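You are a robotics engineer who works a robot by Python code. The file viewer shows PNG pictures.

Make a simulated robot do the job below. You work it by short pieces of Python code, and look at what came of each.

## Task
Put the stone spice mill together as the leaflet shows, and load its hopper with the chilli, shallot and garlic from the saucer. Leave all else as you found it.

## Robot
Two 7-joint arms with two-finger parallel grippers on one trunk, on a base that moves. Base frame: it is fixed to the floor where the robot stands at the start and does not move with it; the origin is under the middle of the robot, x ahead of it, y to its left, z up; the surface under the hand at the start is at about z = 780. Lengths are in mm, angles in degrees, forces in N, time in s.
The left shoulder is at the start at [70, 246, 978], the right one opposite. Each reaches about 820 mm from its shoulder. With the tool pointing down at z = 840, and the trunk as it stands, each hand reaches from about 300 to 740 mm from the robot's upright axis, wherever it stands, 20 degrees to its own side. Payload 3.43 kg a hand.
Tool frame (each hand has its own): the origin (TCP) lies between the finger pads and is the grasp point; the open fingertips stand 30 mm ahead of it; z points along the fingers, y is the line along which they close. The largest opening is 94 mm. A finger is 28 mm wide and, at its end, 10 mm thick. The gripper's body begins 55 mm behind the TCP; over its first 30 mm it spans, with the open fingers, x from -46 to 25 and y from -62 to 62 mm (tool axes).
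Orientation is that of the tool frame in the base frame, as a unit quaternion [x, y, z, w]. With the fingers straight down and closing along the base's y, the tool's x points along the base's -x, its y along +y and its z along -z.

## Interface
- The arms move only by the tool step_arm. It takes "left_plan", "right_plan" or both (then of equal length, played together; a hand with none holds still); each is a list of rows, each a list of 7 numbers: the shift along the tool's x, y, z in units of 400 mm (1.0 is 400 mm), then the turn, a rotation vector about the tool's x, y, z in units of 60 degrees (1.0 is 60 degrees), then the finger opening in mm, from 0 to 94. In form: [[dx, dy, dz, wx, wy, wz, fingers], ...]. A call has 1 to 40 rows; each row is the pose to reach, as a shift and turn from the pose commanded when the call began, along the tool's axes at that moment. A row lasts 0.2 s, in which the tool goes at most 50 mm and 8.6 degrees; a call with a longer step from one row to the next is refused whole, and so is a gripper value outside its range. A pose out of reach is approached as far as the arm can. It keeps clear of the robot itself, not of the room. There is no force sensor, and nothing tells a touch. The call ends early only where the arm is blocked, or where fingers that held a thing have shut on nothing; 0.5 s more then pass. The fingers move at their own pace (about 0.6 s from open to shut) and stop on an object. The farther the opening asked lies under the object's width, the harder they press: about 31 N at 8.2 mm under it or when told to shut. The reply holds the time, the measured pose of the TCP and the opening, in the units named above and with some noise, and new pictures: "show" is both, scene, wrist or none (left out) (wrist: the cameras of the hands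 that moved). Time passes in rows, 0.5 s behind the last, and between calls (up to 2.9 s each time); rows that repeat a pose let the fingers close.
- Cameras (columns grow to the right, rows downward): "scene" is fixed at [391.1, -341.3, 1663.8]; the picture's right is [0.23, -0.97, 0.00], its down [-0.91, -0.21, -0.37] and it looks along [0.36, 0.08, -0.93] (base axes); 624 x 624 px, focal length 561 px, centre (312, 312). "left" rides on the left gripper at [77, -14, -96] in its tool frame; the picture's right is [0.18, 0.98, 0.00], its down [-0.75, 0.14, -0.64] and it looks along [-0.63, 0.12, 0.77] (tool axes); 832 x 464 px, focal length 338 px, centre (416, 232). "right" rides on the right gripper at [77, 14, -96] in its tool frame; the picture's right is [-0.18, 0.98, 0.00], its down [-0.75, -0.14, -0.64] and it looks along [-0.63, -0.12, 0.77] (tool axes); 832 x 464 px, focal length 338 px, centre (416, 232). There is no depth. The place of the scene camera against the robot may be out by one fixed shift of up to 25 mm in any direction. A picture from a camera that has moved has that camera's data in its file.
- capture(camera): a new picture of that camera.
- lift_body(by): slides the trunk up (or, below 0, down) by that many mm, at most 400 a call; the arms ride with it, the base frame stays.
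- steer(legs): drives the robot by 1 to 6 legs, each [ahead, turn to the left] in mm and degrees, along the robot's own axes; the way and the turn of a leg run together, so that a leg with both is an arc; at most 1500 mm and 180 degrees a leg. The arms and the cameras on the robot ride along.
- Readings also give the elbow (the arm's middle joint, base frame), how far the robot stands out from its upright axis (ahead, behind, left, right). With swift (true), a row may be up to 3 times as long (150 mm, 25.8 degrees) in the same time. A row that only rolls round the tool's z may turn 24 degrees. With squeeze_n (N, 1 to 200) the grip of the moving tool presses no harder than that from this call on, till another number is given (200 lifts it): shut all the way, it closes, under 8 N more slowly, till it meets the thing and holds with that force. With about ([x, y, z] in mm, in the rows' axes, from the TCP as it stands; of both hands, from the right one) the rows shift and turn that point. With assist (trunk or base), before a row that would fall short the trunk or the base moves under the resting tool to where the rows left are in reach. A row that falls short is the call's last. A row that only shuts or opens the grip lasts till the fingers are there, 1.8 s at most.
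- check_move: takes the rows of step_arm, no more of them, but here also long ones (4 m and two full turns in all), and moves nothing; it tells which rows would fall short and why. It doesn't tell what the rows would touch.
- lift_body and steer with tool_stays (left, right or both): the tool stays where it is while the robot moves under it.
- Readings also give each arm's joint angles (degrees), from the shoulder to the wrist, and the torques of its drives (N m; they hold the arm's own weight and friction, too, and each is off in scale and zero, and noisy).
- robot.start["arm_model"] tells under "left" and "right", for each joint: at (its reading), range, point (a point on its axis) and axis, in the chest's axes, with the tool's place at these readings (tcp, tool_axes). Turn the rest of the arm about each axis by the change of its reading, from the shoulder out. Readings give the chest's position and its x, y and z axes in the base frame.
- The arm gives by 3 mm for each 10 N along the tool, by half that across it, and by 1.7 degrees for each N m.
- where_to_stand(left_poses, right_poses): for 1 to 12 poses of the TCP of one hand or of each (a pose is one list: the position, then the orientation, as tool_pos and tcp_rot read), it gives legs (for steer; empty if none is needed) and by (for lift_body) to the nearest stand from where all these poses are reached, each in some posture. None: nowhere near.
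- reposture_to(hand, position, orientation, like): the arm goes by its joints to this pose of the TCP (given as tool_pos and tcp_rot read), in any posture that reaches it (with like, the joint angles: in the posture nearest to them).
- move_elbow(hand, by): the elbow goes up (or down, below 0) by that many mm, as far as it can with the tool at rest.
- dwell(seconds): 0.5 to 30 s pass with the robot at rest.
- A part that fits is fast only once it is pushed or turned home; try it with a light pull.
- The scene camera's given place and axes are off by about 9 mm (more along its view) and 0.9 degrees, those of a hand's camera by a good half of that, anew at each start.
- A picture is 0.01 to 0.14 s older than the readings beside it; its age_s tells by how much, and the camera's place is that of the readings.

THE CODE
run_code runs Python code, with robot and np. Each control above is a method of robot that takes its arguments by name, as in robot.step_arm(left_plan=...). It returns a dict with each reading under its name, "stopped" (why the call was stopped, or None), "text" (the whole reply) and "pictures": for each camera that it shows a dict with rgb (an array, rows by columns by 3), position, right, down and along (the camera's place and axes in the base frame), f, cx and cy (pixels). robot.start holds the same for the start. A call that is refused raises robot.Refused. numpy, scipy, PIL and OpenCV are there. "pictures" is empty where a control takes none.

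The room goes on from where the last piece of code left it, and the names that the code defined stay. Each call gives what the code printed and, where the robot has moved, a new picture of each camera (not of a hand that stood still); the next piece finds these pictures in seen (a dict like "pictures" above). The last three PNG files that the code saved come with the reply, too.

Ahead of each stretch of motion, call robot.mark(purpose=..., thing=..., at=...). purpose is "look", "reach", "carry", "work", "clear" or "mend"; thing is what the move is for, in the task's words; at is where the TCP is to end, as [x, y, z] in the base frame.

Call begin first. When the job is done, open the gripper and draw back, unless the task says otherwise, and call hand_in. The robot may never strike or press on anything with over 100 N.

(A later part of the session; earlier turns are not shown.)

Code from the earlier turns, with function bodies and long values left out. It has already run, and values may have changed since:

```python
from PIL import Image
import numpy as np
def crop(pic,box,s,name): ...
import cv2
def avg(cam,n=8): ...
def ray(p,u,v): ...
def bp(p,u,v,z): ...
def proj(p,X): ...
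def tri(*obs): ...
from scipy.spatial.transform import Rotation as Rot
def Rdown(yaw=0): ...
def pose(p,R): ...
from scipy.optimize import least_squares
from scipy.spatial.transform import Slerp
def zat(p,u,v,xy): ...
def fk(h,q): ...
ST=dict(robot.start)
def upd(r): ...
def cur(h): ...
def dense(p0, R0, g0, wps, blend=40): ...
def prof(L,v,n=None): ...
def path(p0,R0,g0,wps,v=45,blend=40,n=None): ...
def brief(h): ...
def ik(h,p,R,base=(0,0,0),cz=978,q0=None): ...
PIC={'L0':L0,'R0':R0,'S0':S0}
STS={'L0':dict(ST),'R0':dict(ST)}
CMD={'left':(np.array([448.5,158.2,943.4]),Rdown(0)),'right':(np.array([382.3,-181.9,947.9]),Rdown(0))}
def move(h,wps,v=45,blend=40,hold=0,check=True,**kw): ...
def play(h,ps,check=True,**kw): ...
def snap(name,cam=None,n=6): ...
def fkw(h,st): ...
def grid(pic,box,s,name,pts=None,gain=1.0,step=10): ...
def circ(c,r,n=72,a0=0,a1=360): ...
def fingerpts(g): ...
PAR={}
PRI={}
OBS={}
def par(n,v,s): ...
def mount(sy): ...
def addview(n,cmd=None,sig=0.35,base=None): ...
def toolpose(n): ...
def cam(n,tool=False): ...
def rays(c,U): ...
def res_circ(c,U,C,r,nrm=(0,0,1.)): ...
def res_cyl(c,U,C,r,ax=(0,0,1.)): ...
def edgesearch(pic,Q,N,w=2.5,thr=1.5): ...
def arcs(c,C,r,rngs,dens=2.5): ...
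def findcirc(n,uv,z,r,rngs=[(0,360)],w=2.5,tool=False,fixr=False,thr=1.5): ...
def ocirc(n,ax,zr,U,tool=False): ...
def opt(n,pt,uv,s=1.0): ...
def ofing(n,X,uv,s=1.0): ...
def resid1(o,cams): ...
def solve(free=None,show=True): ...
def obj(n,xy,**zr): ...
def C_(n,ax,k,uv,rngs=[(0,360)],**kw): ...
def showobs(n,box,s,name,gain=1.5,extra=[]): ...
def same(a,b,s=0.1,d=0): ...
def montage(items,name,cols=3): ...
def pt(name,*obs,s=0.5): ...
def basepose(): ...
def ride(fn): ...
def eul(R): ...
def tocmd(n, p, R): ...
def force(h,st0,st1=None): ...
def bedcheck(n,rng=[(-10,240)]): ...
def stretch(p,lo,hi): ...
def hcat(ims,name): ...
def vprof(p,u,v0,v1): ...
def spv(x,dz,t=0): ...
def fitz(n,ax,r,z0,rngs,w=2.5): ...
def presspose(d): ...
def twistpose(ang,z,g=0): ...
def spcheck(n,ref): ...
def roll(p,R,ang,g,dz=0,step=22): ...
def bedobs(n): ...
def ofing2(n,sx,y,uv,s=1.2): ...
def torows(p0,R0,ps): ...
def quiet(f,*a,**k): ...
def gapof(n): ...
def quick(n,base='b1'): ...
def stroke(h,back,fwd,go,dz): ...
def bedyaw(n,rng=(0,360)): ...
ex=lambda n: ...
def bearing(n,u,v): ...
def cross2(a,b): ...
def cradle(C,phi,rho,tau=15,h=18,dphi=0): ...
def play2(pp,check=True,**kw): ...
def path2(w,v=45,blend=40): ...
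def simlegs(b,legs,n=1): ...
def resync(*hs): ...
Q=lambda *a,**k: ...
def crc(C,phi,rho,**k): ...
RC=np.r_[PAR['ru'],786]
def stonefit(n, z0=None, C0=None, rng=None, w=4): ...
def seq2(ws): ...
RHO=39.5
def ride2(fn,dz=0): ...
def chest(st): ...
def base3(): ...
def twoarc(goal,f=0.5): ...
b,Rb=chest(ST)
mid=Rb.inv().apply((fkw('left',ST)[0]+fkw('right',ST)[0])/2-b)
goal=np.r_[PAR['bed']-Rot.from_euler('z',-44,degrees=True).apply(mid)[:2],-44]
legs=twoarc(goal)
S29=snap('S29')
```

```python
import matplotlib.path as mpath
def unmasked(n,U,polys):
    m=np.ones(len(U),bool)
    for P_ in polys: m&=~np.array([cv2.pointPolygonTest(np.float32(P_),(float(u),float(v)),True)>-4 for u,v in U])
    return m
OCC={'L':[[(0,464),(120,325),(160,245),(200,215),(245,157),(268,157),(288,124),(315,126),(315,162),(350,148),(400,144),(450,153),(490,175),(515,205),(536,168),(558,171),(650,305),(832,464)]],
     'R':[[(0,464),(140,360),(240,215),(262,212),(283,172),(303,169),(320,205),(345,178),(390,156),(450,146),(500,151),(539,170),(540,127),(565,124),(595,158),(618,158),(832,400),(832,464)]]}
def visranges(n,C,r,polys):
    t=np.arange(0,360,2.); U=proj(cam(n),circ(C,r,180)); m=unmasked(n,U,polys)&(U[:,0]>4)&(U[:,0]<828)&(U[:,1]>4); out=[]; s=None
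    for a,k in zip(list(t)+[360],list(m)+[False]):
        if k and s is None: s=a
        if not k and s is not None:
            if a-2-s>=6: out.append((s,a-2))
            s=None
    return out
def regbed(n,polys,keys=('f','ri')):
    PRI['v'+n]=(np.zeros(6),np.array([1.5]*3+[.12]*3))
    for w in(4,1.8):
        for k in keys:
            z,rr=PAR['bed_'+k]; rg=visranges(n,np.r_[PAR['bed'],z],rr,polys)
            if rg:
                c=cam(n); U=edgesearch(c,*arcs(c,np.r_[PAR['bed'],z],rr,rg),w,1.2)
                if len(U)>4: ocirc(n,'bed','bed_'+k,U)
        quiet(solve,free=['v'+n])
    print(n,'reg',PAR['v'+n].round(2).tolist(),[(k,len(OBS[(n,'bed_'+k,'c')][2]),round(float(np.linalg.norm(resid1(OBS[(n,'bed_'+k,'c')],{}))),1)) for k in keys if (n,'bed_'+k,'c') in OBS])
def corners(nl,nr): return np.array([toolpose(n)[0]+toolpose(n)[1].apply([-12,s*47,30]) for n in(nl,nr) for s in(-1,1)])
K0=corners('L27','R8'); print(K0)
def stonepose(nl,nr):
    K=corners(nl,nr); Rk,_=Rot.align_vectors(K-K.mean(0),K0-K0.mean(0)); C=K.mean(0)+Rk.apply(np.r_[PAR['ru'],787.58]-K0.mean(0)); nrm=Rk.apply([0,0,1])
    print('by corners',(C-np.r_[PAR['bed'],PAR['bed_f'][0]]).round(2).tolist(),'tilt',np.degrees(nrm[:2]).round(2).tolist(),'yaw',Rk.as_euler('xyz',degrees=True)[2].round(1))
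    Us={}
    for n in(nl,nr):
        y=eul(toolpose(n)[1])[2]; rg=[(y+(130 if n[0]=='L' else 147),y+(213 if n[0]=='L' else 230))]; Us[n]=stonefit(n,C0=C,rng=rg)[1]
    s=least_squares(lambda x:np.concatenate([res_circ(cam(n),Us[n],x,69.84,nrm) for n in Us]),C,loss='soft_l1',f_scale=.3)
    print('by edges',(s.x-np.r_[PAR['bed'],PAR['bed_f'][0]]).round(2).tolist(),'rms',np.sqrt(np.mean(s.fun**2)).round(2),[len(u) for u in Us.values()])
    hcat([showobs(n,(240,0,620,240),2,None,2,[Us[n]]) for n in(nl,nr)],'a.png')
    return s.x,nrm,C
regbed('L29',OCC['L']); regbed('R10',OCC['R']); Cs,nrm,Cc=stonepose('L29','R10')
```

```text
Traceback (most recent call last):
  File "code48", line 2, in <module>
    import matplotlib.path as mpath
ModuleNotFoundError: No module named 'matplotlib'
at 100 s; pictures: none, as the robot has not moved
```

```python
def unmasked(n,U,polys):
    m=np.ones(len(U),bool)
    for P_ in polys: m&=~np.array([cv2.pointPolygonTest(np.float32(P_),(float(u),float(v)),True)>-4 for u,v in U])
    return m
OCC={'L':[[(0,464),(120,325),(160,245),(200,215),(245,157),(268,157),(288,124),(315,126),(315,162),(350,148),(400,144),(450,153),(490,175),(515,205),(536,168),(558,171),(650,305),(832,464)]],
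     'R':[[(0,464),(140,360),(240,215),(262,212),(283,172),(303,169),(320,205),(345,178),(390,156),(450,146),(500,151),(539,170),(540,127),(565,124),(595,158),(618,158),(832,400),(832,464)]]}
def visranges(n,C,r,polys):
    t=np.arange(0,360,2.); U=proj(cam(n),circ(C,r,180)); m=unmasked(n,U,polys)&(U[:,0]>4)&(U[:,0]<828)&(U[:,1]>4); out=[]; s=None
    for a,k in zip(list(t)+[360],list(m)+[False]):
        if k and s is None: s=a
        if not k and s is not None:
            if a-2-s>=6: out.append((s,a-2))
            s=None
    return out
def regbed(n,polys,keys=('f','ri')):
    PRI['v'+n]=(np.zeros(6),np.array([1.5]*3+[.12]*3))
    for w in(4,1.8):
        for k in keys:
            z,rr=PAR['bed_'+k]; rg=visranges(n,np.r_[PAR['bed'],z],rr,polys)
            if rg:
                c=cam(n); U=edgesearch(c,*arcs(c,np.r_[PAR['bed'],z],rr,rg),w,1.2)
                if len(U)>4: ocirc(n,'bed','bed_'+k,U)
        quiet(solve,free=['v'+n])
    print(n,'reg',PAR['v'+n].round(2).tolist(),[(k,len(OBS[(n,'bed_'+k,'c')][2]),round(float(np.linalg.norm(resid1(OBS[(n,'bed_'+k,'c')],{}))),1)) for k in keys if (n,'bed_'+k,'c') in OBS])
def corners(nl,nr): return np.array([toolpose(n)[0]+toolpose(n)[1].apply([-12,s*47,30]) for n in(nl,nr) for s in(-1,1)])
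K0=corners('L27','R8'); print(K0)
def stonepose(nl,nr):
    K=corners(nl,nr); Rk,_=Rot.align_vectors(K-K.mean(0),K0-K0.mean(0)); C=K.mean(0)+Rk.apply(np.r_[PAR['ru'],787.58]-K0.mean(0)); nrm=Rk.apply([0,0,1])
    print('by corners',(C-np.r_[PAR['bed'],PAR['bed_f'][0]]).round(2).tolist(),'tilt',np.degrees(nrm[:2]).round(2).tolist(),'yaw',Rk.as_euler('xyz',degrees=True)[2].round(1))
    Us={}
    for n in(nl,nr):
        y=eul(toolpose(n)[1])[2]; rg=[(y+(130 if n[0]=='L' else 147),y+(213 if n[0]=='L' else 230))]; Us[n]=stonefit(n,C0=C,rng=rg)[1]
    s=least_squares(lambda x:np.concatenate([res_circ(cam(n),Us[n],x,69.84,nrm) for n in Us]),C,loss='soft_l1',f_scale=.3)
    print('by edges',(s.x-np.r_[PAR['bed'],PAR['bed_f'][0]]).round(2).tolist(),'rms',np.sqrt(np.mean(s.fun**2)).round(2),[len(u) for u in Us.values()])
    hcat([showobs(n,(240,0,620,240),2,None,2,[Us[n]]) for n in(nl,nr)],'a.png')
    return s.x,nrm,C
regbed('L29',OCC['L']); regbed('R10',OCC['R']); Cs,nrm,Cc=stonepose('L29','R10')
```

```text
[[548.6 297.7 805.3]
 [595.9 378.9 805.2]
 [687.2 325.  804.5]
 [640.3 243.5 804.7]]
L29 reg [0.15, -0.98, 0.49, -0.01, -0.0, 0.0] [('f', 102, 2.2), ('ri', 64, 1.5)]
R10 reg [-0.26, -2.53, 0.65, -0.03, -0.04, -0.01] [('f', 95, 1.7), ('ri', 65, 3.2)]
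by corners [-2.08, -6.93, 107.14] tilt [0.93, 1.25] yaw -90.0
by edges [-1.82, -7.42, 105.81] rms 0.47 [35, 36]
at 100 s; pictures: a.png
```

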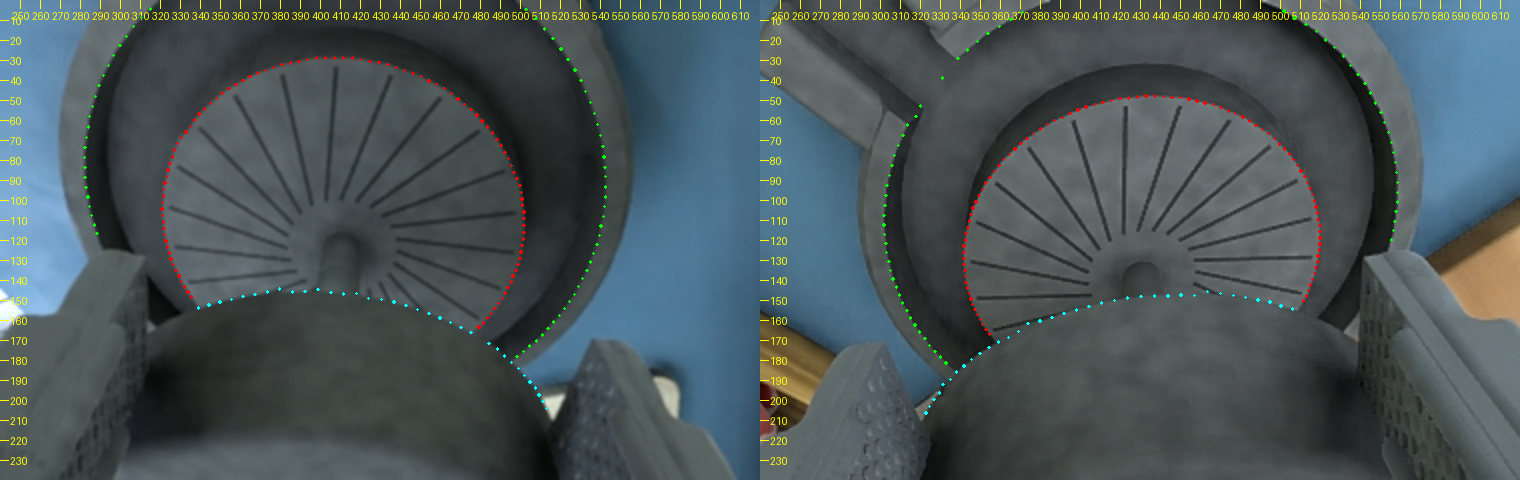

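```python
def shift2(ds,dz=0,drho=0):
    e=CMD['left'][0]-CMD['right'][0]; e[2]=0; e/=np.linalg.norm(e)
    return {h:[(CMD[h][0]+np.array(d[:3])+s*(np.array([0,0,dz])+e*(d[3] if len(d)>3 else 0)),CMD[h][1],94) for d in ds] for h,s in(('left',1),('right',-1))}
r=play2(shift2([[0.7,2.5,-4],[1.5,5.5,-12],[2,7.2,-22],[2,7.2,-32],[2,7.2,-41],[2,7.2,-48],[2,7.2,-53]],1.4))
quick('L30','b3'); quick('R11','b3'); regbed('L30',OCC['L']); regbed('R11',OCC['R']); Cs,nrm,Cc=stonepose('L30','R11')
```

```text
left t 101.9 [ 667.9 -621.4  946.3] tilt/yaw [  -0.3  -12.5 -120.3] gap 93.8 q [111.3, 15.9, 42.0, 79.4, -32.9, -54.2, -23.6] tq [26.91, -0.95, 4.16, -4.06, -0.21, 0.28, -0.12] base [198.0, -280.4, -44.2] chest z 1219.6
  err [ 4.5 13.4 -7. ] elbow [655.8, -298.9, 1303.0]
right t 101.9 [ 594.9 -747.5  945.8] tilt/yaw [  0.4 -12.4  59.9] gap 94.1 q [93.7, 13.0, 65.0, 56.7, -38.2, -79.6, -45.4] tq [18.97, 0.04, 6.39, -3.0, 0.15, 0.25, 0.02] base [198.0, -280.4, -44.2] chest z 1219.6
  err [-11.1 -12.4  -4.8] elbow [256.0, -735.0, 1228.9]
rows 7
L30 reg [0.49, -0.09, 0.27, 0.16, 0.07, 0.0] [('f', 63, 10.0), ('ri', 67, 3.4)]
R11 reg [-0.69, -0.37, -0.04, -0.01, -0.02, 0.0] [('f', 70, 12.4), ('ri', 63, 3.8)]
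by corners [-1.32, 2.64, 54.82] tilt [0.26, -0.06] yaw -89.9
by edges [-0.09, 2.98, 52.3] rms 1.43 [36, 21]
at 102 s; pictures: scene, right, left, a.png
```

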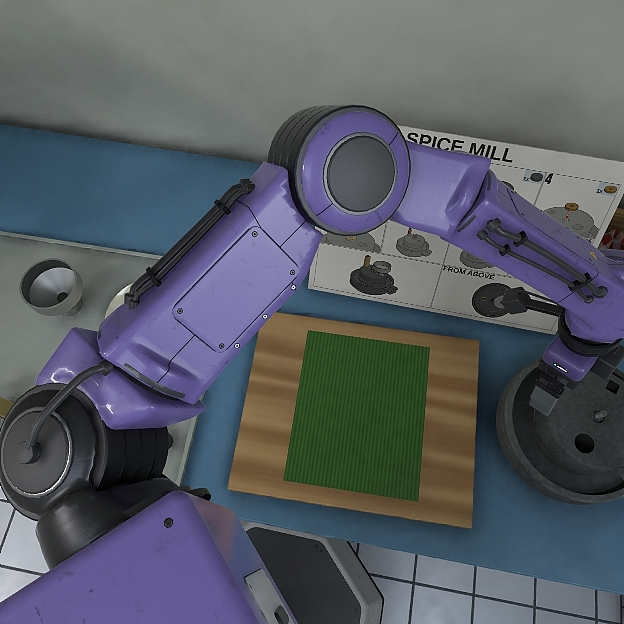

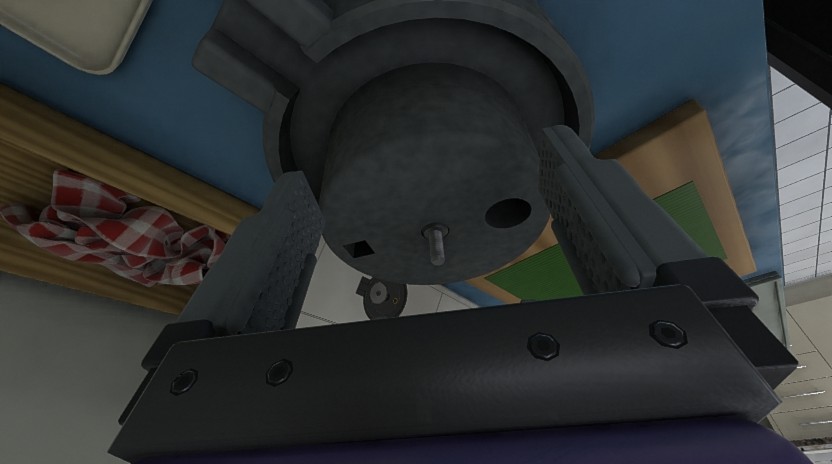

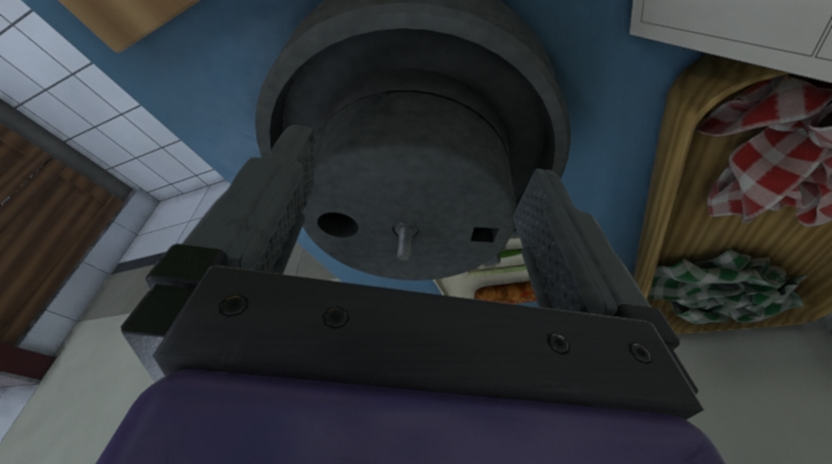

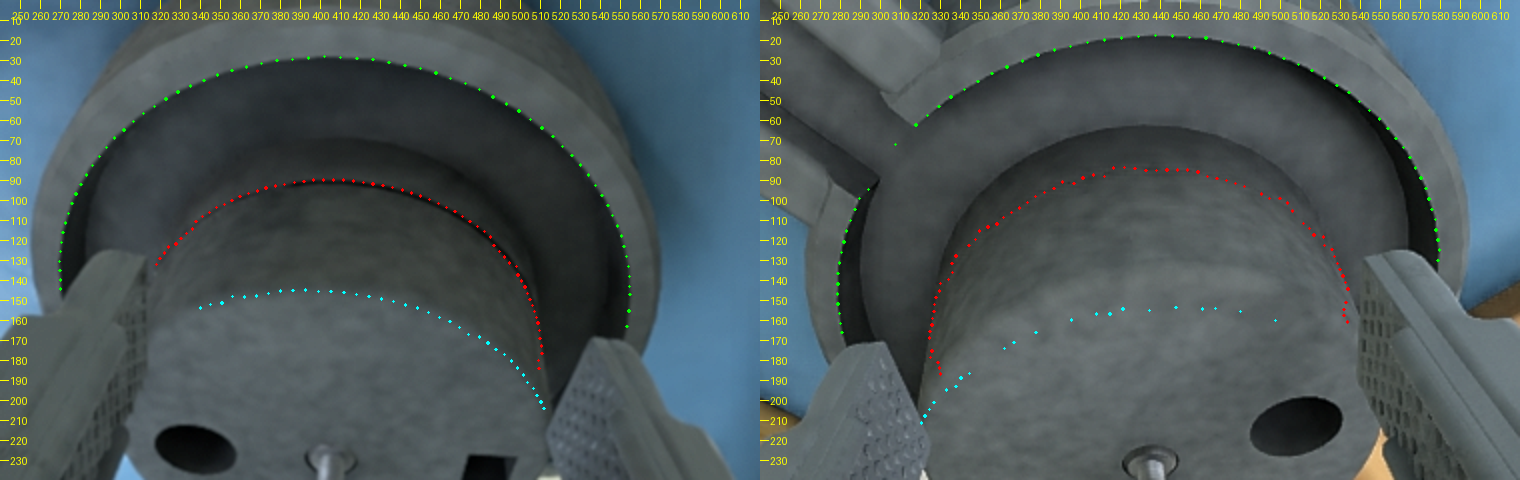

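```python
for n in('L30','R11'):
    del OBS[(n,'bed_f','c')]; quiet(solve,free=['v'+n]); print(PAR['v'+n])
S30=snap('S30'); findcirc('S30',np.r_[PAR['bed'],PAR['bed_ri'][0]],*PAR['bed_ri'],[(90,205)]); findcirc('S0',np.r_[PAR['bed'],PAR['bed_ri'][0]],*PAR['bed_ri'],[(90,205)])
obj('fh2',[593,-667],t=(892.3,13)); obj('ru2',PAR['bed'],t=(892.3,8.3)); obj('sp2',PAR['bed'],t=(914,3.2))
C_('L30','fh2','t',(338,224.5),w=3);C_('R11','fh2','t',(508,213),w=3);C_('R11','ru2','t',(435.5,231),[(150,330)],w=2)
pt('sptop',('L30',403.5,256.5),('R11',437.7,262.3))
solve(free=['fh2','fh2_t','sptop'])
montage([('L30',404,238,30,2.2),('R11',436,242,30,2.2),('S30',598,416,24,2.2),('L30',484,234,24,2.2),('R11',358,249,24,2.2),('L30',440,95,30,2.5)],'a.png')
Image.fromarray(np.clip(np.abs(S30['rgbf']-S29['rgbf'])*5,0,255).astype(np.uint8)).crop((424,280,624,560)).resize((800,1120)).save('b.png')
```

```text
[0.3 0.2 0.8 0.  0.  0. ]
[-0.7 -0.4  0.5 -0.  -0.   0. ]
S30 circ [632.16, -687.46, 100.07] z 842.4319131229371 n 51 / 51 rms 0.11
S0 circ [632.22, -687.49, 100.17] z 842.4319131229371 n 51 / 51 rms 0.11
L30 circ [590.2, -672.03, 13.07] z 892.3 n 40 / 40 rms 0.11
R11 circ [590.73, -671.08, 13.28] z 892.3 n 47 / 47 rms 0.1
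R11 circ [631.73, -687.65, 8.7] z 892.3 n 12 / 13 rms 0.15
fh2 [590.54, -671.6] +- [0.06, 0.08]
fh2_t [892.72, 13.15] +- [0.06, 0.05]
sptop [632.3, -687.16, 914.14] +- [0.27, 0.35, 0.25]
bad []
at 102 s; pictures: a.png, b.png
```

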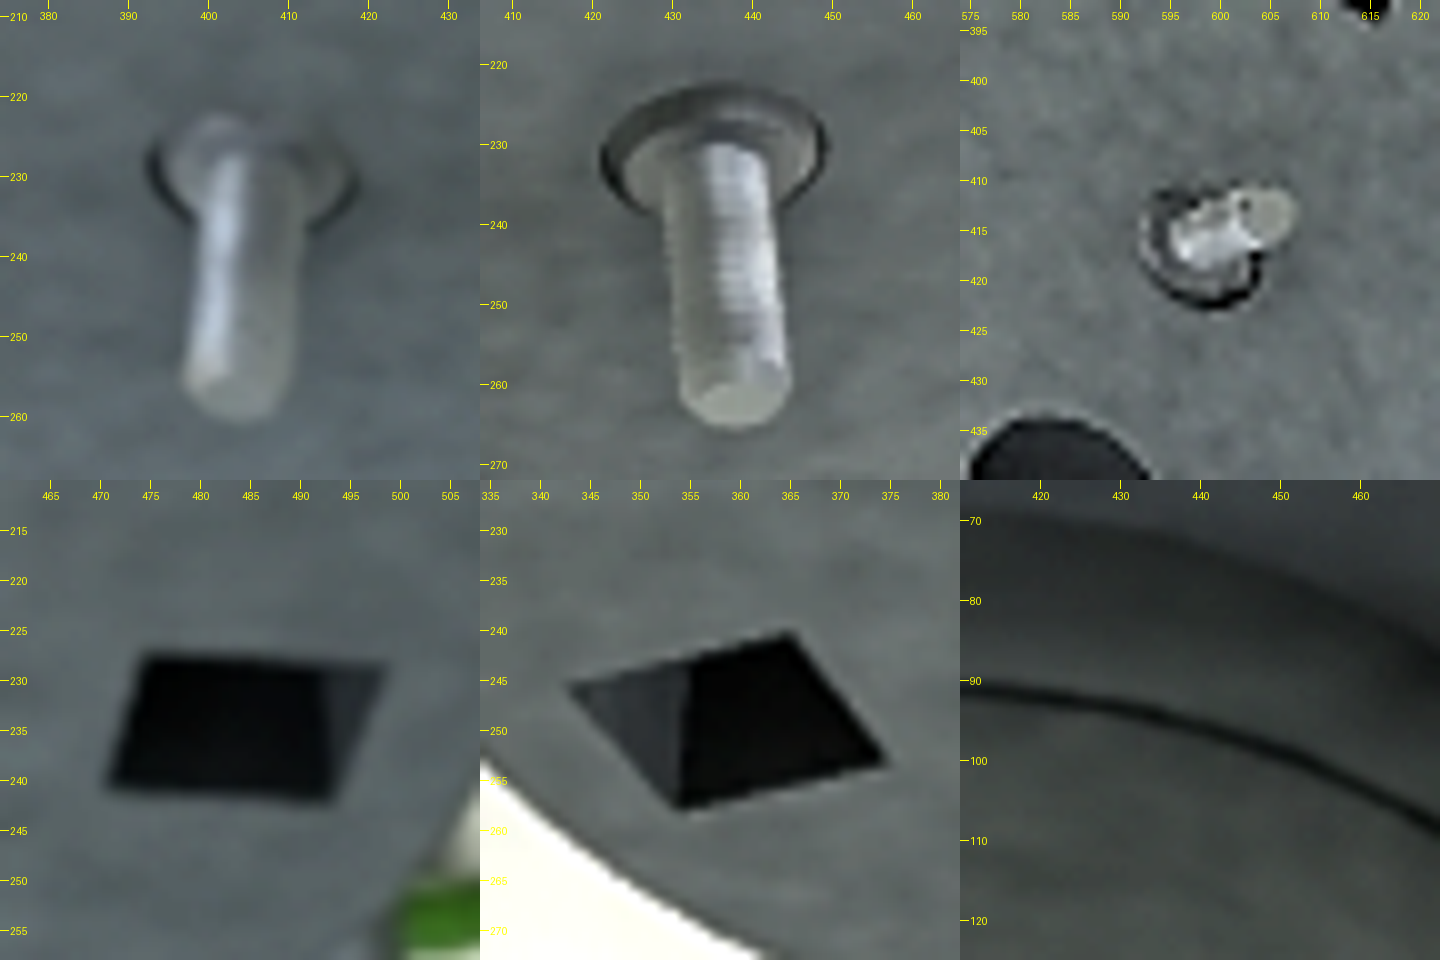

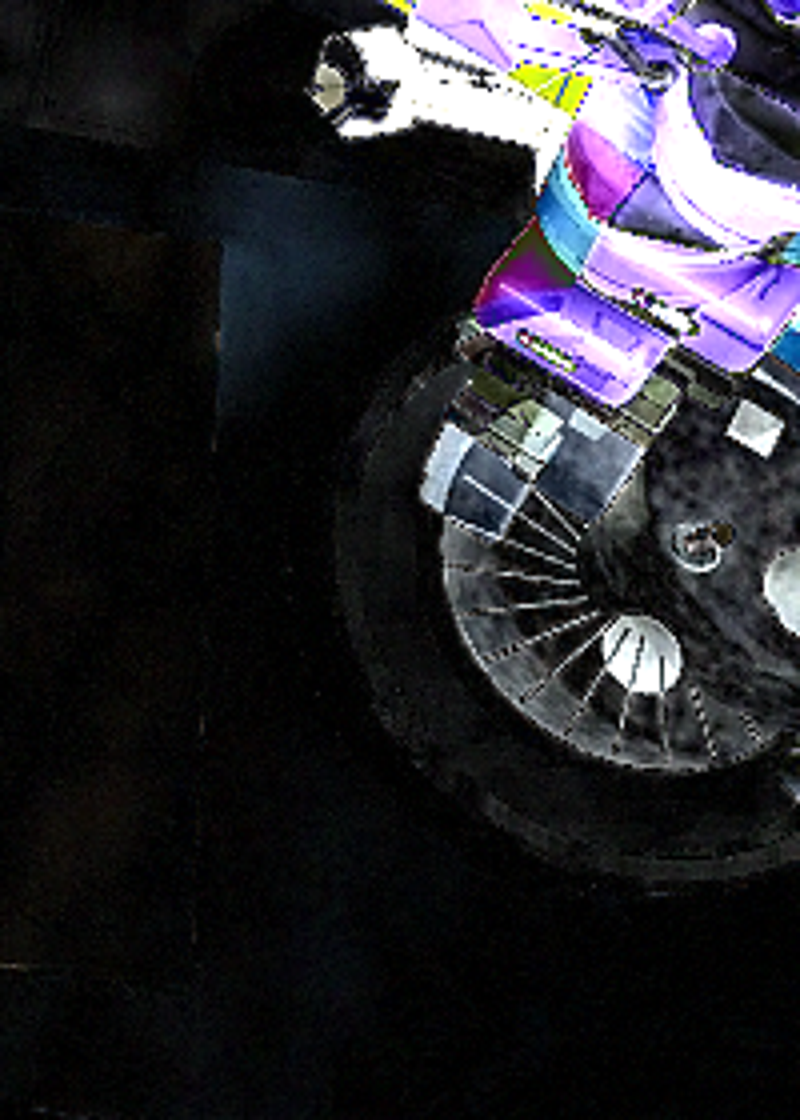

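```python
CMD={h:((fkw(h,ST)[0]*3+cur(h)[0])/4,Rot.concatenate([fkw(h,ST)[1],cur(h)[1]]).mean()) for h in CMD}
TG={'washer':([491,69,817],40),'nut':([478,-85,820],40),'peg':([467,253,880],60),'pegup':([467,253,980],60),'sleeve':([472,163,860],60),'hopper':([662,144,880],45),'chilli':([690,-5,820],0),'mill':([632,-687,930],-50),'mill+':([632,-687,930],80),'mill-':([632,-687,930],-180),'peghole':([680,-706,1000],-50),'feed':([635,-731,1030],-50)}
for b in[(150,-100,35),(170,-110,35),(160,-130,35),(180,-100,30),(150,-130,40)]:
    out=[]
    for k,(p,y) in TG.items():
        best=min([ik('right',p,Rdown(y),b,1220,q0) for q0 in([110,10,50,70,-20,-80,0],[110,70,40,70,-20,-80,0],[110,70,40,70,-20,-80,120],[110,70,40,70,-20,-80,-120])],key=lambda x:round(x[1],1)); out.append((k,round(best[1],1),round(best[0][1]),round(best[0][3])))
    print(b,out)
print(robot.where_to_stand(right_poses=[pose(p,Rdown(y)) for p,y in TG.values()])['text'])
```

```text
(150, -100, 35) [('washer', np.float64(0.0), -23, 107), ('nut', np.float64(0.0), 51, 134), ('peg', np.float64(0.0), -23, 69), ('pegup', np.float64(0.0), -20, 75), ('sleeve', np.float64(0.0), -23, 93), ('hopper', np.float64(0.0), 0, 74), ('chilli', np.float64(0.0), 0, 92), ('mill', np.float64(0.0), 58, 79), ('mill+', np.float64(0.0), 59, 79), ('mill-', np.float64(0.0), 135, 79), ('peghole', np.float64(0.0), 57, 66), ('feed', np.float64(0.0), 54, 68)]
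(170, -110, 35) [('washer', np.float64(0.0), -23, 107), ('nut', np.float64(0.0), 46, 134), ('peg', np.float64(0.0), -23, 67), ('pegup', np.float64(0.0), -22, 74), ('sleeve', np.float64(0.0), -23, 92), ('hopper', np.float64(0.0), -3, 75), ('chilli', np.float64(0.0), -3, 95), ('mill', np.float64(0.0), 56, 85), ('mill+', np.float64(0.0), 56, 85), ('mill-', np.float64(0.0), 140, 85), ('peghole', np.float64(0.0), 53, 74), ('feed', np.float64(0.0), 50, 75)]
(160, -130, 35) [('washer', np.float64(0.0), -23, 102), ('nut', np.float64(0.0), 42, 130), ('peg', np.float64(0.0), -23, 58), ('pegup', np.float64(0.0), -23, 65), ('sleeve', np.float64(0.0), -23, 86), ('hopper', np.float64(0.0), -3, 68), ('chilli', np.float64(0.0), -3, 89), ('mill', np.float64(0.0), 53, 88), ('mill+', np.float64(0.0), 54, 88), ('mill-', np.float64(0.0), 140, 88), ('peghole', np.float64(0.0), 51, 77), ('feed', np.float64(0.0), 48, 79)]
(180, -100, 30) [('washer', np.float64(0.0), -23, 105), ('nut', np.float64(0.0), 41, 133), ('peg', np.float64(0.0), -23, 64), ('pegup', np.float64(0.0), -23, 71), ('sleeve', np.float64(0.0), -23, 90), ('hopper', np.float64(0.0), -7, 73), ('chilli', np.float64(0.0), -7, 93), ('mill', np.float64(0.0), 53, 86), ('mill+', np.float64(0.0), 55, 86), ('mill-', np.float64(0.0), 135, 86), ('peghole', np.float64(0.0), 51, 75), ('feed', np.float64(0.0), 49, 76)]
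(150, -130, 40) [('washer', np.float64(0.0), -23, 106), ('nut', np.float64(0.0), 51, 133), ('peg', np.float64(0.0), -22, 65), ('pegup', np.float64(0.0), -18, 72), ('sleeve', np.float64(0.0), -21, 91), ('hopper', np.float64(0.0), 2, 74), ('chilli', np.float64(0.0), 2, 93), ('mill', np.float64(0.0), 58, 84), ('mill+', np.float64(0.0), 57, 84), ('mill-', np.float64(0.0), 143, 84), ('peghole', np.float64(0.0), 131, 73), ('feed', np.float64(0.0), 137, 75)]
legs: [[0.0, -63.4], [-167.7, 0.0], [0.0, 153.4]]
by: 0.0
at 102 s; pictures: scene
```

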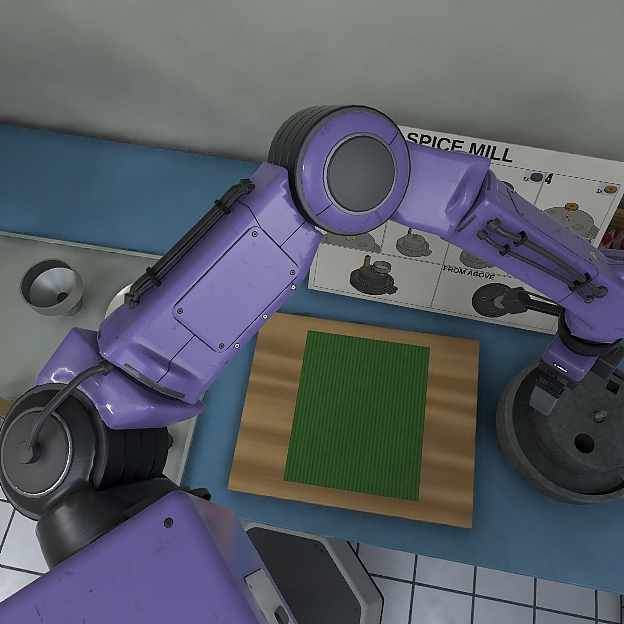

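```python
b,Rb=chest(ST); hd=base3()[2]
def rf(x,y,z): return np.r_[(b+Rb.apply([x,y,0]))[:2],z]
robot.mark(purpose='clear',thing='runner stone',at=rf(330,330,1060).round(1).tolist())
def midR(R0_,R1,k): return Slerp([0,1],Rot.concatenate([R0_,R1]))(k)
RL,RR=Rdown(hd-40),Rdown(hd+20)
w={'left':[(CMD['left'][0]+[3,8,60],midR(CMD['left'][1],RL,.05),94),(rf(330,330,1060),RL,94)],
   'right':[(CMD['right'][0]+[-5,-3,50],midR(CMD['right'][1],RR,.05),90),(rf(387,-80,985),RR,56)]}
r=play2(path2(w))
robot.mark(purpose='reach',thing='washer',at=[491,69,817])
legs=twoarc(np.array([150,-130,42.])); print(legs)
r=ride(lambda:robot.steer(legs=legs)); resync()
par('b4',[0,0,0],[2,2,.2]); quick('R12','b4')
```

```text
left t 105.8 [ 662.6 -275.2 1060.5] tilt/yaw [  0.3  -0.3 -84.2] gap 93.8 q [160.2, 103.7, 29.6, 139.8, -42.4, -133.6, 53.1] tq [9.36, -9.88, 4.34, 0.7, -0.18, 0.14, -0.1] base [198.1, -280.5, -44.2] chest z 1219.8
  err [-0.  -0.7  0.2] elbow [621.3, 47.9, 1162.2]
right t 105.8 [ 419.2 -608.1  984.9] tilt/yaw [ -0.   -0.4 -24.2] gap 54.9 q [134.6, 15.8, 39.8, 121.6, -46.6, -51.4, 66.8] tq [12.07, 2.31, 4.86, -3.66, 0.1, 0.04, 0.01] base [198.1, -280.5, -44.2] chest z 1219.8
  err [-1.3  0.  -1.1] elbow [191.1, -701.5, 1404.8]
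rows 14
[[-238.5, 43.0], [183.1, 43.0]]
left t 110.9 [ 175.6  335.7 1060.3] tilt/yaw [0.2 0.1 2.2] gap 93.8 q [160.0, 102.9, 29.5, 139.7, -42.4, -133.1, 53.0] tq [9.76, -9.15, 4.61, 1.06, -0.24, 0.09, -0.1] base [151.8, -128.0, 41.9] chest z 1220.1
  cmd [ 174.7  336.6 1060.3] fk [ 175.5  336.2 1060.2]
right t 110.9 [493.   71.1 985.1] tilt/yaw [ 0.1 -0.2 62. ] gap 54.9 q [134.5, 15.9, 39.8, 121.4, -46.3, -51.5, 66.4] tq [12.59, 1.73, 4.57, -3.8, 0.02, 0.08, 0.06] base [151.8, -128.0, 41.9] chest z 1220.1
  cmd [492.   70.9 985.3] fk [492.5  70.  984.5]
chest [151.8, -129.5, 1220.1] [[0.7415, 0.671, 0.0001], [-0.671, 0.7415, 0.0001], [0.0, -0.0001, 1.0]] stands out [437.0, 272.0, 606.0, 377.0]
at 111 s; pictures: scene, right, left
```

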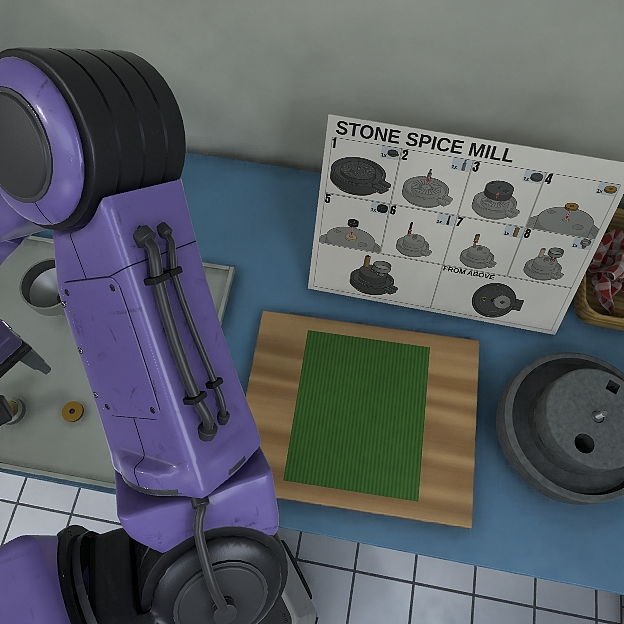

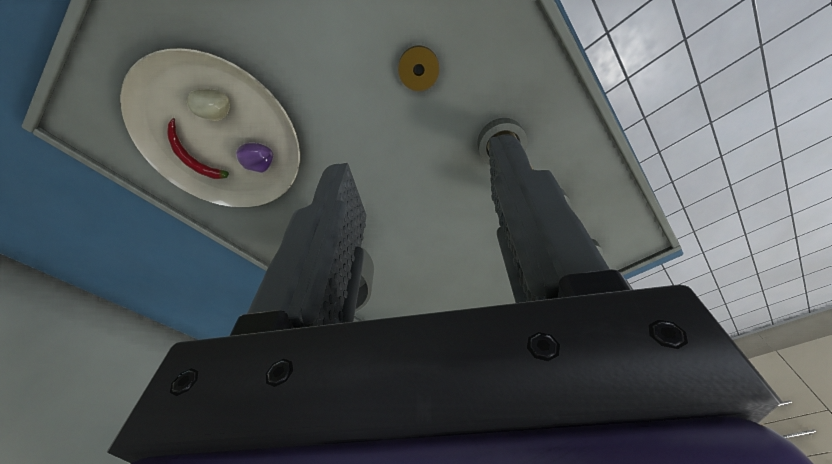

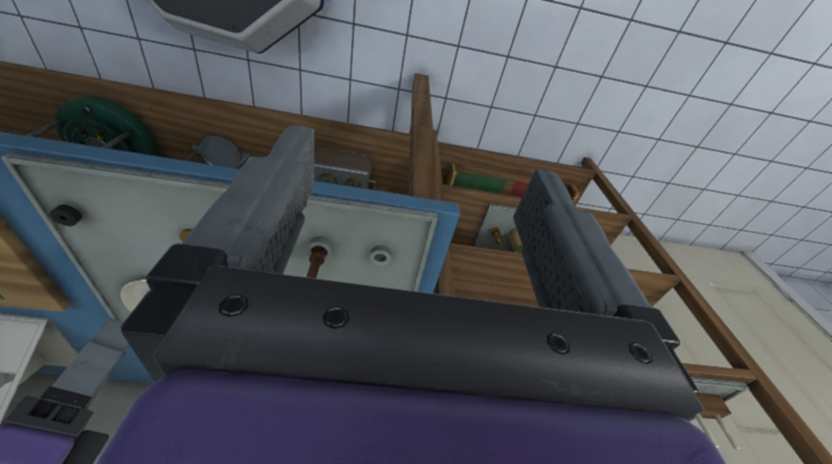

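```python
del OBS[('L0','wa_o','c')]
C_('R12','wa','o',(418.7,68.5),[(-30,150)]);C_('R12','wa','i',(419,70));C_('R12','slh','o',None,[(170,330)])
PRI['vR12']=(np.zeros(6),np.array([.7]*3+[.08]*3)); solve(free=['b4','vR12'],show=['b4','v'])
def aim(n,p,R): return tocmd(n,p,R)
p,R=aim('R12',np.r_[PAR['wa'],840],Rdown(62)); print(p,eul(R))
r=move('right',[(p,R,52)],v=40); quick('R13','b4')
def loose(n,s=1.2,a=.1): PRI['v'+n]=(np.zeros(6),np.array([s]*3+[a]*3))
loose('R13',.7,.08); C_('R13','wa','o',None,[(-20,140)]);C_('R13','wa','i',None,[(140,350)]); solve(free=['vR13'],show=['v'])
def intool(n,X): a,Ra=toolpose(n); return Ra.inv().apply(np.array(X,float)-a).round(2)
print(intool('R13',np.r_[PAR['wa'],PAR['wa_o'][0]]).tolist(),eul(toolpose('R13')[1]))
U=fitz('R13','wa',16,786,[(200,280)])
showobs('R13',(320,90,540,230),6,'a.png',1.8,[U])
```

```text
R12 circ [492.16, 68.88, 15.87] z 792.0494221115046 n 26 / 26 rms 0.07
R12 circ [492.15, 68.85, 4.37] z 792.1197718750678 n 24 / 24 rms 0.06
R12 circ [471.94, 163.47, 20.95] z 797.8449010676916 n 25 / 25 rms 0.09
b4 [-0.65, 0.6, -0.02] +- [0.78, 0.86, 0.09]
vR12 [-0.08, 0.07, -0.7, -0.02, -0.0, -0.01] +- [0.66, 0.66, 0.41, 0.08, 0.08, 0.07]
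bad []
[491.9  68.6 840.7] [-0.03, 0.12, 62.08]
right t 112.5 [491.3  67.7 838.6] tilt/yaw [ 0.  -0.2 62.1] gap 51.8 q [115.5, 1.9, 29.2, 111.3, -67.1, -32.4, 73.8] tq [13.68, 1.86, 3.38, -1.95, 0.03, 0.14, 0.1] base [151.8, -128.0, 41.9] chest z 1220.2
rows 6 err [-0.6 -0.9 -2.1]
R13 circ [490.67, 68.35, 15.88] z 792.0494221115046 n 36 / 36 rms 0.15
R13 circ [490.71, 68.34, 4.44] z 792.1197718750678 n 14 / 14 rms 0.08
vR13 [0.75, 1.05, -0.11, 0.0, -0.01, 0.0] +- [0.15, 0.19, 0.36, 0.08, 0.08, 0.08]
bad []
[0.41, -0.21, 47.43] [-0.02, -0.03, 62.05]
R13 wa z 786.97 18 rms 0.09
at 112 s; pictures: scene, right, a.png
```

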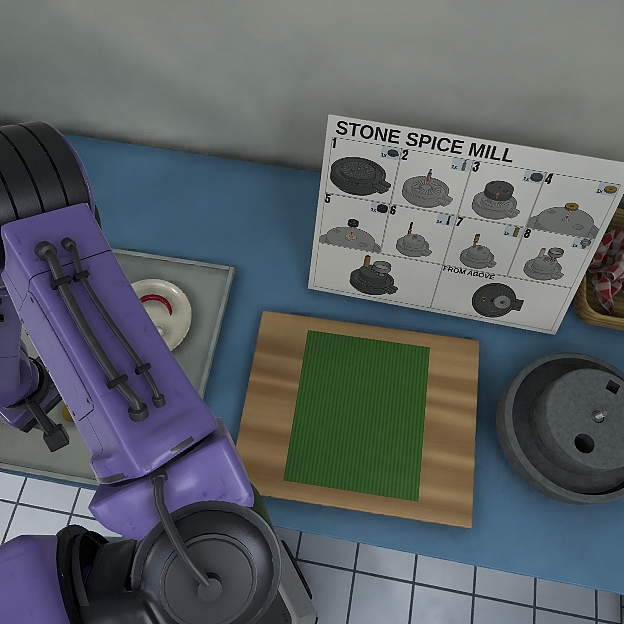

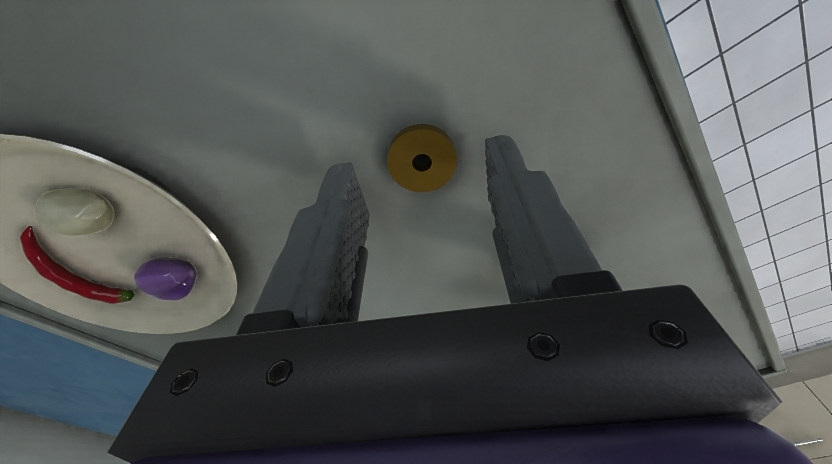

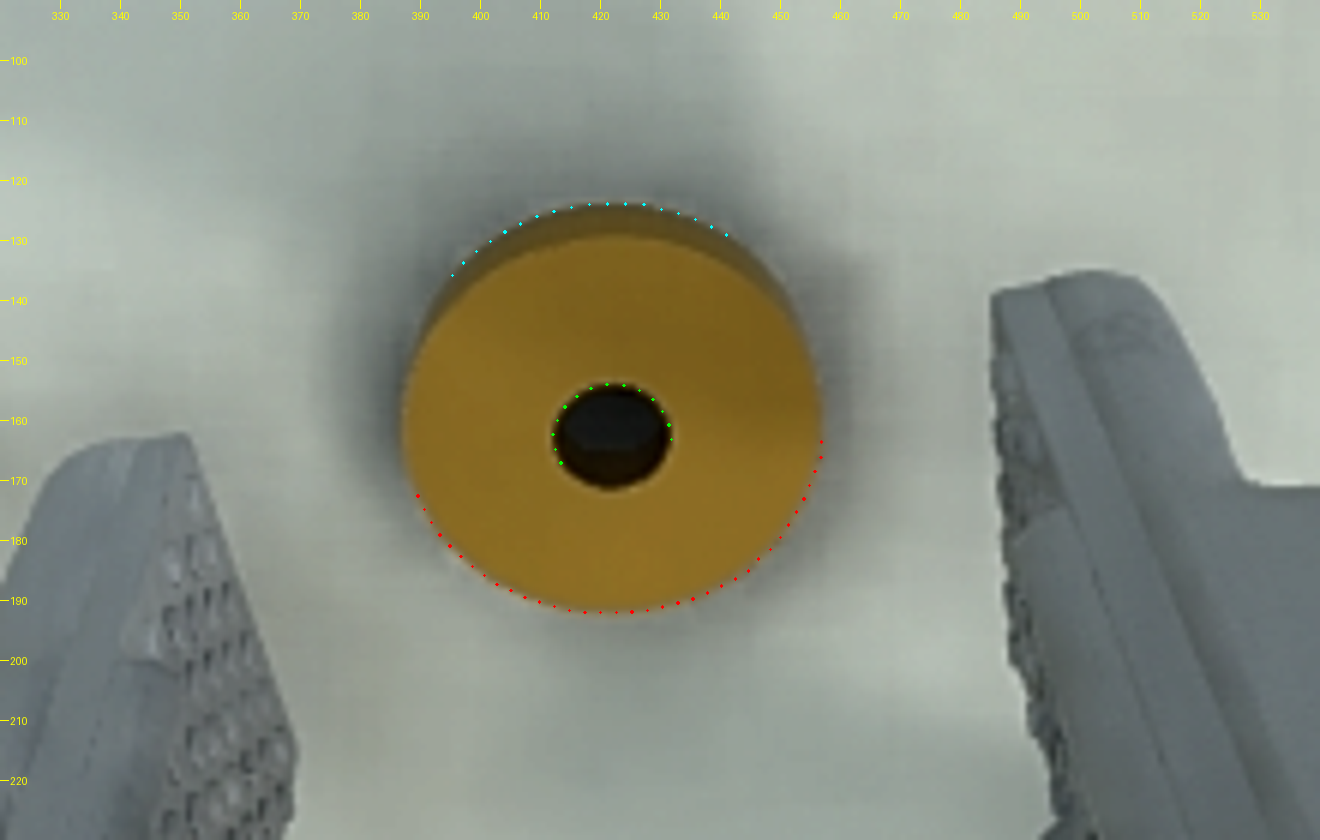

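```python
p,R=CMD['right']; p=p+R.apply([0,-0.2,0])
r=play('right',[(p+[0,0,-10],R,48),(p+[0,0,-19],R,46),(p+[0,0,-22.4],R,46),(p+[0,0,-22.4],R,0)]); quick('R14','b4')
def inhand(n,uv,z,r,rngs,w=3):
    # circle of known radius in the tool frame
    c=cam(n,True); C=bp(c,*uv,z) if len(uv)==2 else np.array(uv,float)
    for it in range(3):
        U=edgesearch(c,*arcs(c,C,r,rngs),w if it==0 else 1.5,1.2)
        s=least_squares(lambda x:np.r_[res_circ(c,U,x,r),(x[2]-z)*0.3],C,loss='soft_l1',f_scale=.3); C=s.x
    print(n,'in hand',C.round(2).tolist(),len(U),'rms',np.sqrt(np.mean(s.fun**2)).round(2)); return C,U
C,U=inhand('R14',[0.4,0,25],25,15.97,[(-45,45),(140,220)]); print(force('right',STS['R13']))
grid(PIC['R14'],(320,120,540,260),5,'a.png',[U],1.8)
if 29<ST['right_finger_gap']<33:
    p,R=CMD['right']; robot.mark(purpose='carry',thing='washer',at=[632,-687,924])
    r=move('right',[(p+[0,0,110],R,0),([660,-170,990],Rdown(45),0),([685,-470,1005],Rdown(25),0),([632.5,-687.5,1005],Rdown(10),0),([632.5,-687.5,985],Rdown(10),0)],blend=[55,130,100,15])
    quick('R15','b4')
```

```text
right t 113.9 [492.3  69.1 818.5] tilt/yaw [-0.1 -0.2 62.1] gap 30.5 q [112.3, -0.3, 27.5, 108.4, -69.2, -30.0, 74.6] tq [13.41, 2.43, 3.48, -1.87, 0.1, 0.11, 0.04] base [151.6, -128.1, 41.9] chest z 1220.2
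rows 4 err [0.3 0.6 0.2]
R14 in hand [0.3, -0.14, 26.08] 42 rms 0.18
(array([-0.1,  0.1, -0.5]), [0.09, -0.15, -0.03])
right t 119.3 [ 633.4 -687.7  983.3] tilt/yaw [ 0.  0. 10.] gap 30.5 q [152.3, 53.7, -99.0, 85.3, 62.1, -63.3, -77.5] tq [-0.04, -15.57, -5.39, -5.5, -0.01, 0.03, 0.1] base [151.5, -128.2, 41.9] chest z 1219.9
rows 24 err [ 0.9 -0.2 -1.7]
at 119 s; pictures: scene, right, a.png
```

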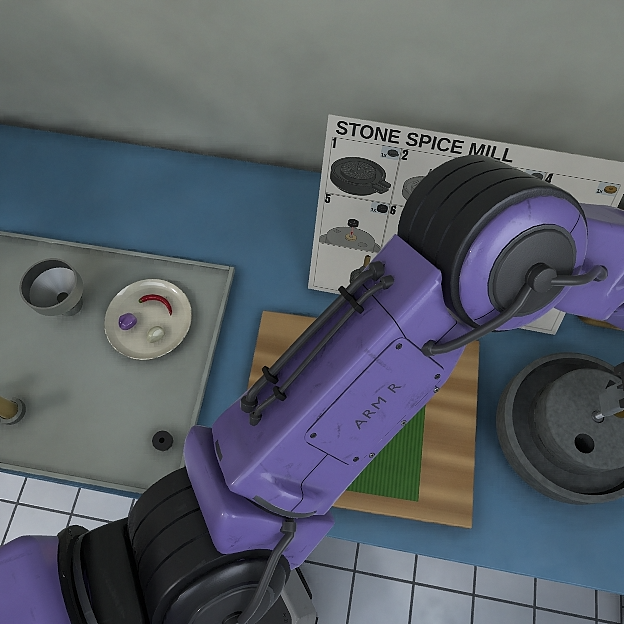

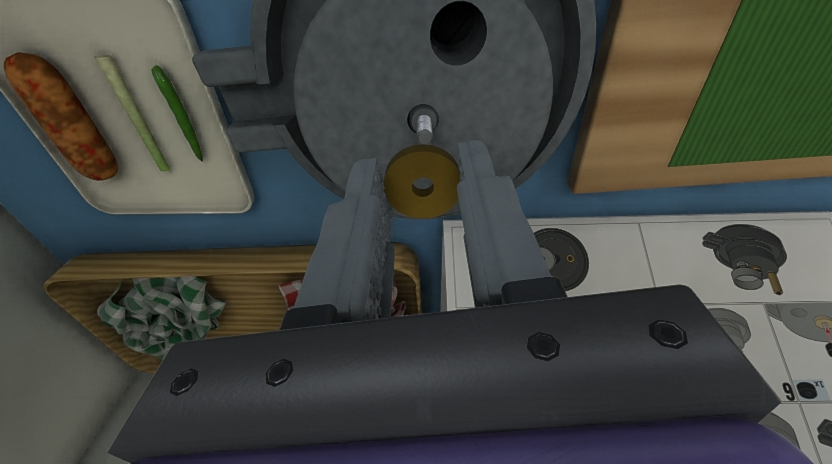

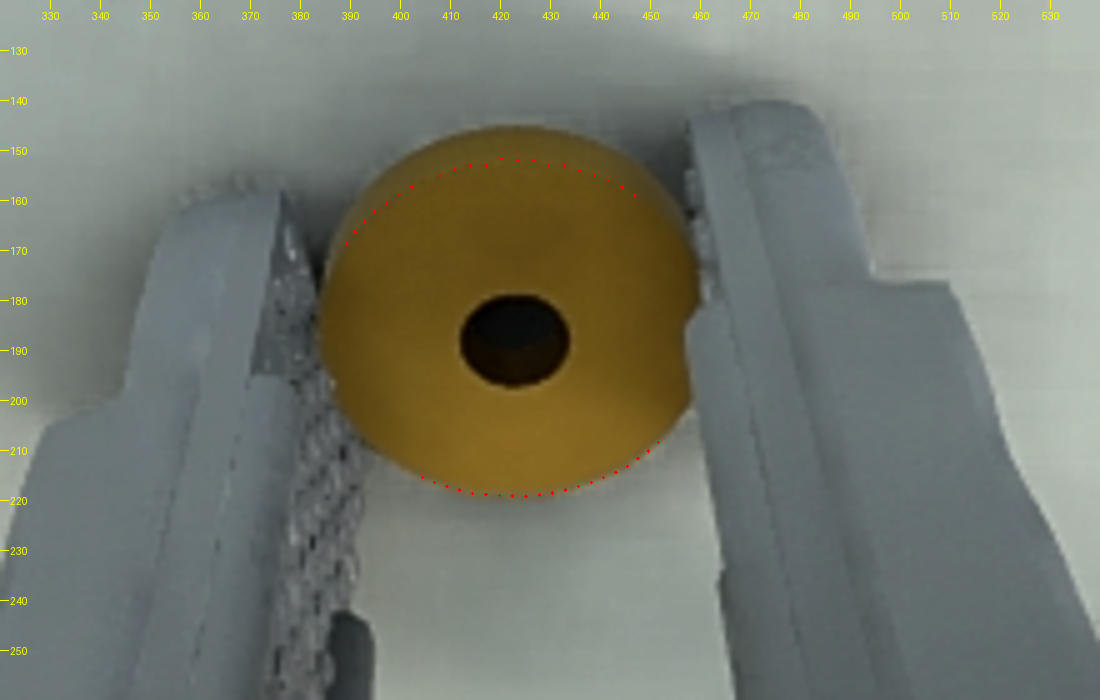

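```python
loose('R15',1.5,.12); par('ru2_o',[891,69.3],[3,1])
C_('R15','fh2','t',None,[(-110,110)],w=3);C_('R15','bed','ri',None,[(60,140),(-130,-105),(-70,-45)],w=3)
solve(free=['vR15'],show=['v'])
U1=findcirc('R15',np.r_[PAR['bed'],892.7],892.7,8.25,[(70,300)],w=1.5); U2=findcirc('R15',np.r_[PAR['bed'],914.1],914.1,3.2,w=1.2); U3=findcirc('R15',np.r_[PAR['bed'],891],891,69.3,[(60,150),(-130,-40)],w=2)
C,U=inhand('R15',[0.4,0,25.7],25.7,15.97,[(-45,45),(140,220)]); Uh=findcirc('R15',[0.4,0,25.7],25.7,4.3,tool=True,w=1.5)
print(intool('R15',PAR['sptop']).tolist(),intool('R15',np.r_[PAR['bed'],914.1]).tolist(),eul(toolpose('R15')[1]))
showobs('R15',(370,90,480,225),8,'a.png',1.8,[U1,U2,U,Uh])
```

```text
R15 circ [588.77, -670.04, 13.29] z 892.7211966679896 n 45 / 45 rms 0.09
R15 circ [629.99, -686.08, 99.85] z 842.4319131229371 n 42 / 44 rms 0.12
vR15 [1.39, -1.6, 0.19, 0.06, -0.15, 0.07] +- [0.16, 0.18, 0.14, 0.06, 0.08, 0.11]
bad []
R15 circ [633.11, -687.7, 8.25] z 892.7 n 14 / 23 rms 0.3
R15 circ [632.23, -687.38, 3.1] z 914.1 n 20 / 22 rms 0.3
R15 circ [630.84, -688.06, 69.46] z 891 n 73 / 73 rms 0.19
R15 in hand [0.8, -0.1, 25.63] 42 rms 0.33
R15 circ [0.92, -0.05, 4.52] z 25.7 n 25 / 25 rms 0.13
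[1.27, 2.04, 69.59] [1.55, 1.74, 69.63] [0.03, -0.26, 10.02]
at 119 s; pictures: a.png
```

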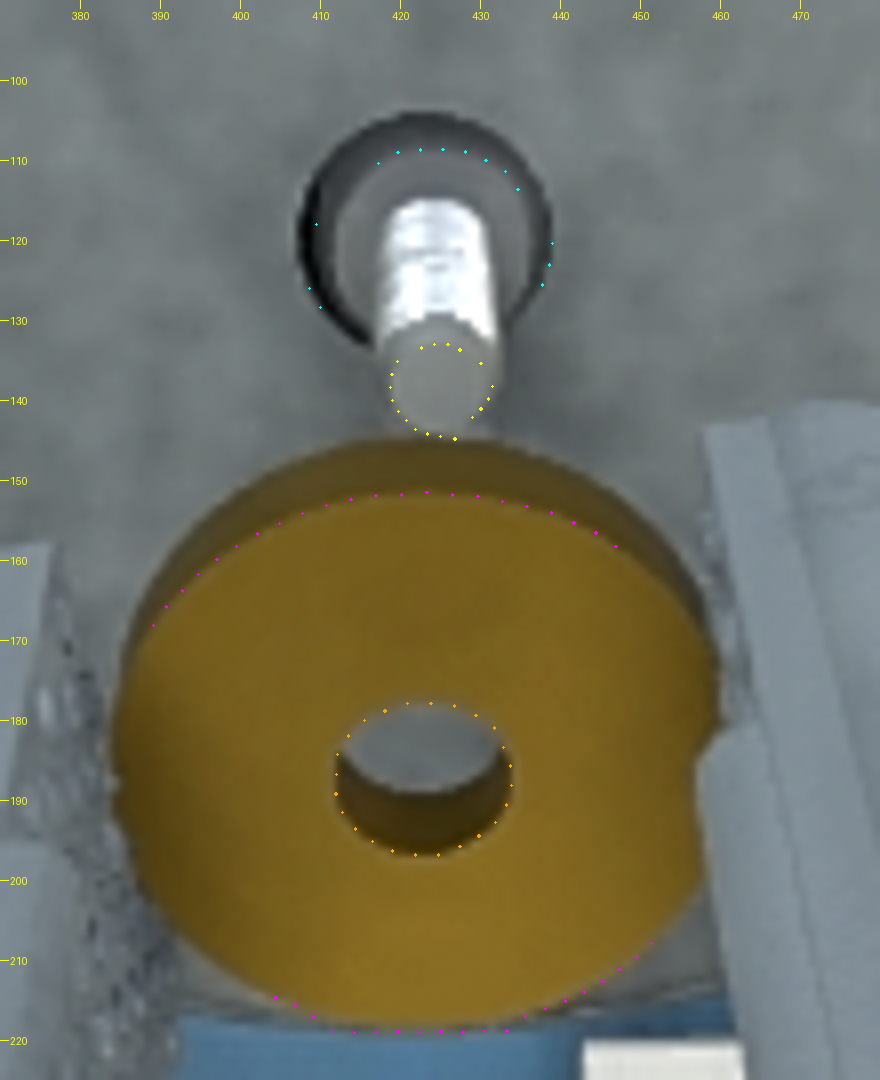

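```python
SP=np.array([632.2,-687.4,914.1]); Rg=Rdown(10); WT=np.array([0.8,-0.1,31])
p,R=aim('R15',SP+[0,0,1.5]-Rg.apply(WT),Rg)
r=move('right',[(p,R,0)],v=20); quick('R16','b4')
def millreg(n,fh='fh2',fr=None,rr=None):
    y=eul(toolpose(n)[1])[2]; loose(n,1.5,.1); PAR['v'+n][:]=PAR['vR15']
    Q(n,fh,'t',None,fr or [(y-120,y+100)],w=4)
    Q(n,'bed','ri',None,rr or [(y+60,y+130),(y-140,y-115)],w=3); quiet(solve,free=['v'+n]); print(n,PAR['v'+n].round(2).tolist(),[round(float(np.linalg.norm(resid1(o,{}))),1) for o in OBS.values() if o[1]==n])
millreg('R16'); print(intool('R16',SP).tolist())
grid(PIC['R16'],(370,120,480,230),8,'a.png',[proj(cam('R16'),circ(SP,3.1,24))],1.8)
```

```text
right t 120.5 [ 632.6 -686.6  947. ] tilt/yaw [0.1 0.3 9.9] gap 30.5 q [151.7, 57.9, -95.8, 84.0, 60.9, -58.6, -78.8] tq [-0.69, -16.21, -5.25, -5.15, -0.02, 0.02, 0.05] base [151.5, -128.2, 41.9] chest z 1219.9
rows 3 err [ 0.7 -1.  -0.9]
R16 [1.05, -1.91, -0.07, 0.06, -0.1, 0.04] [3.4, 2.4]
[0.62, 0.49, 32.07]
at 121 s; pictures: scene, right, a.png
```

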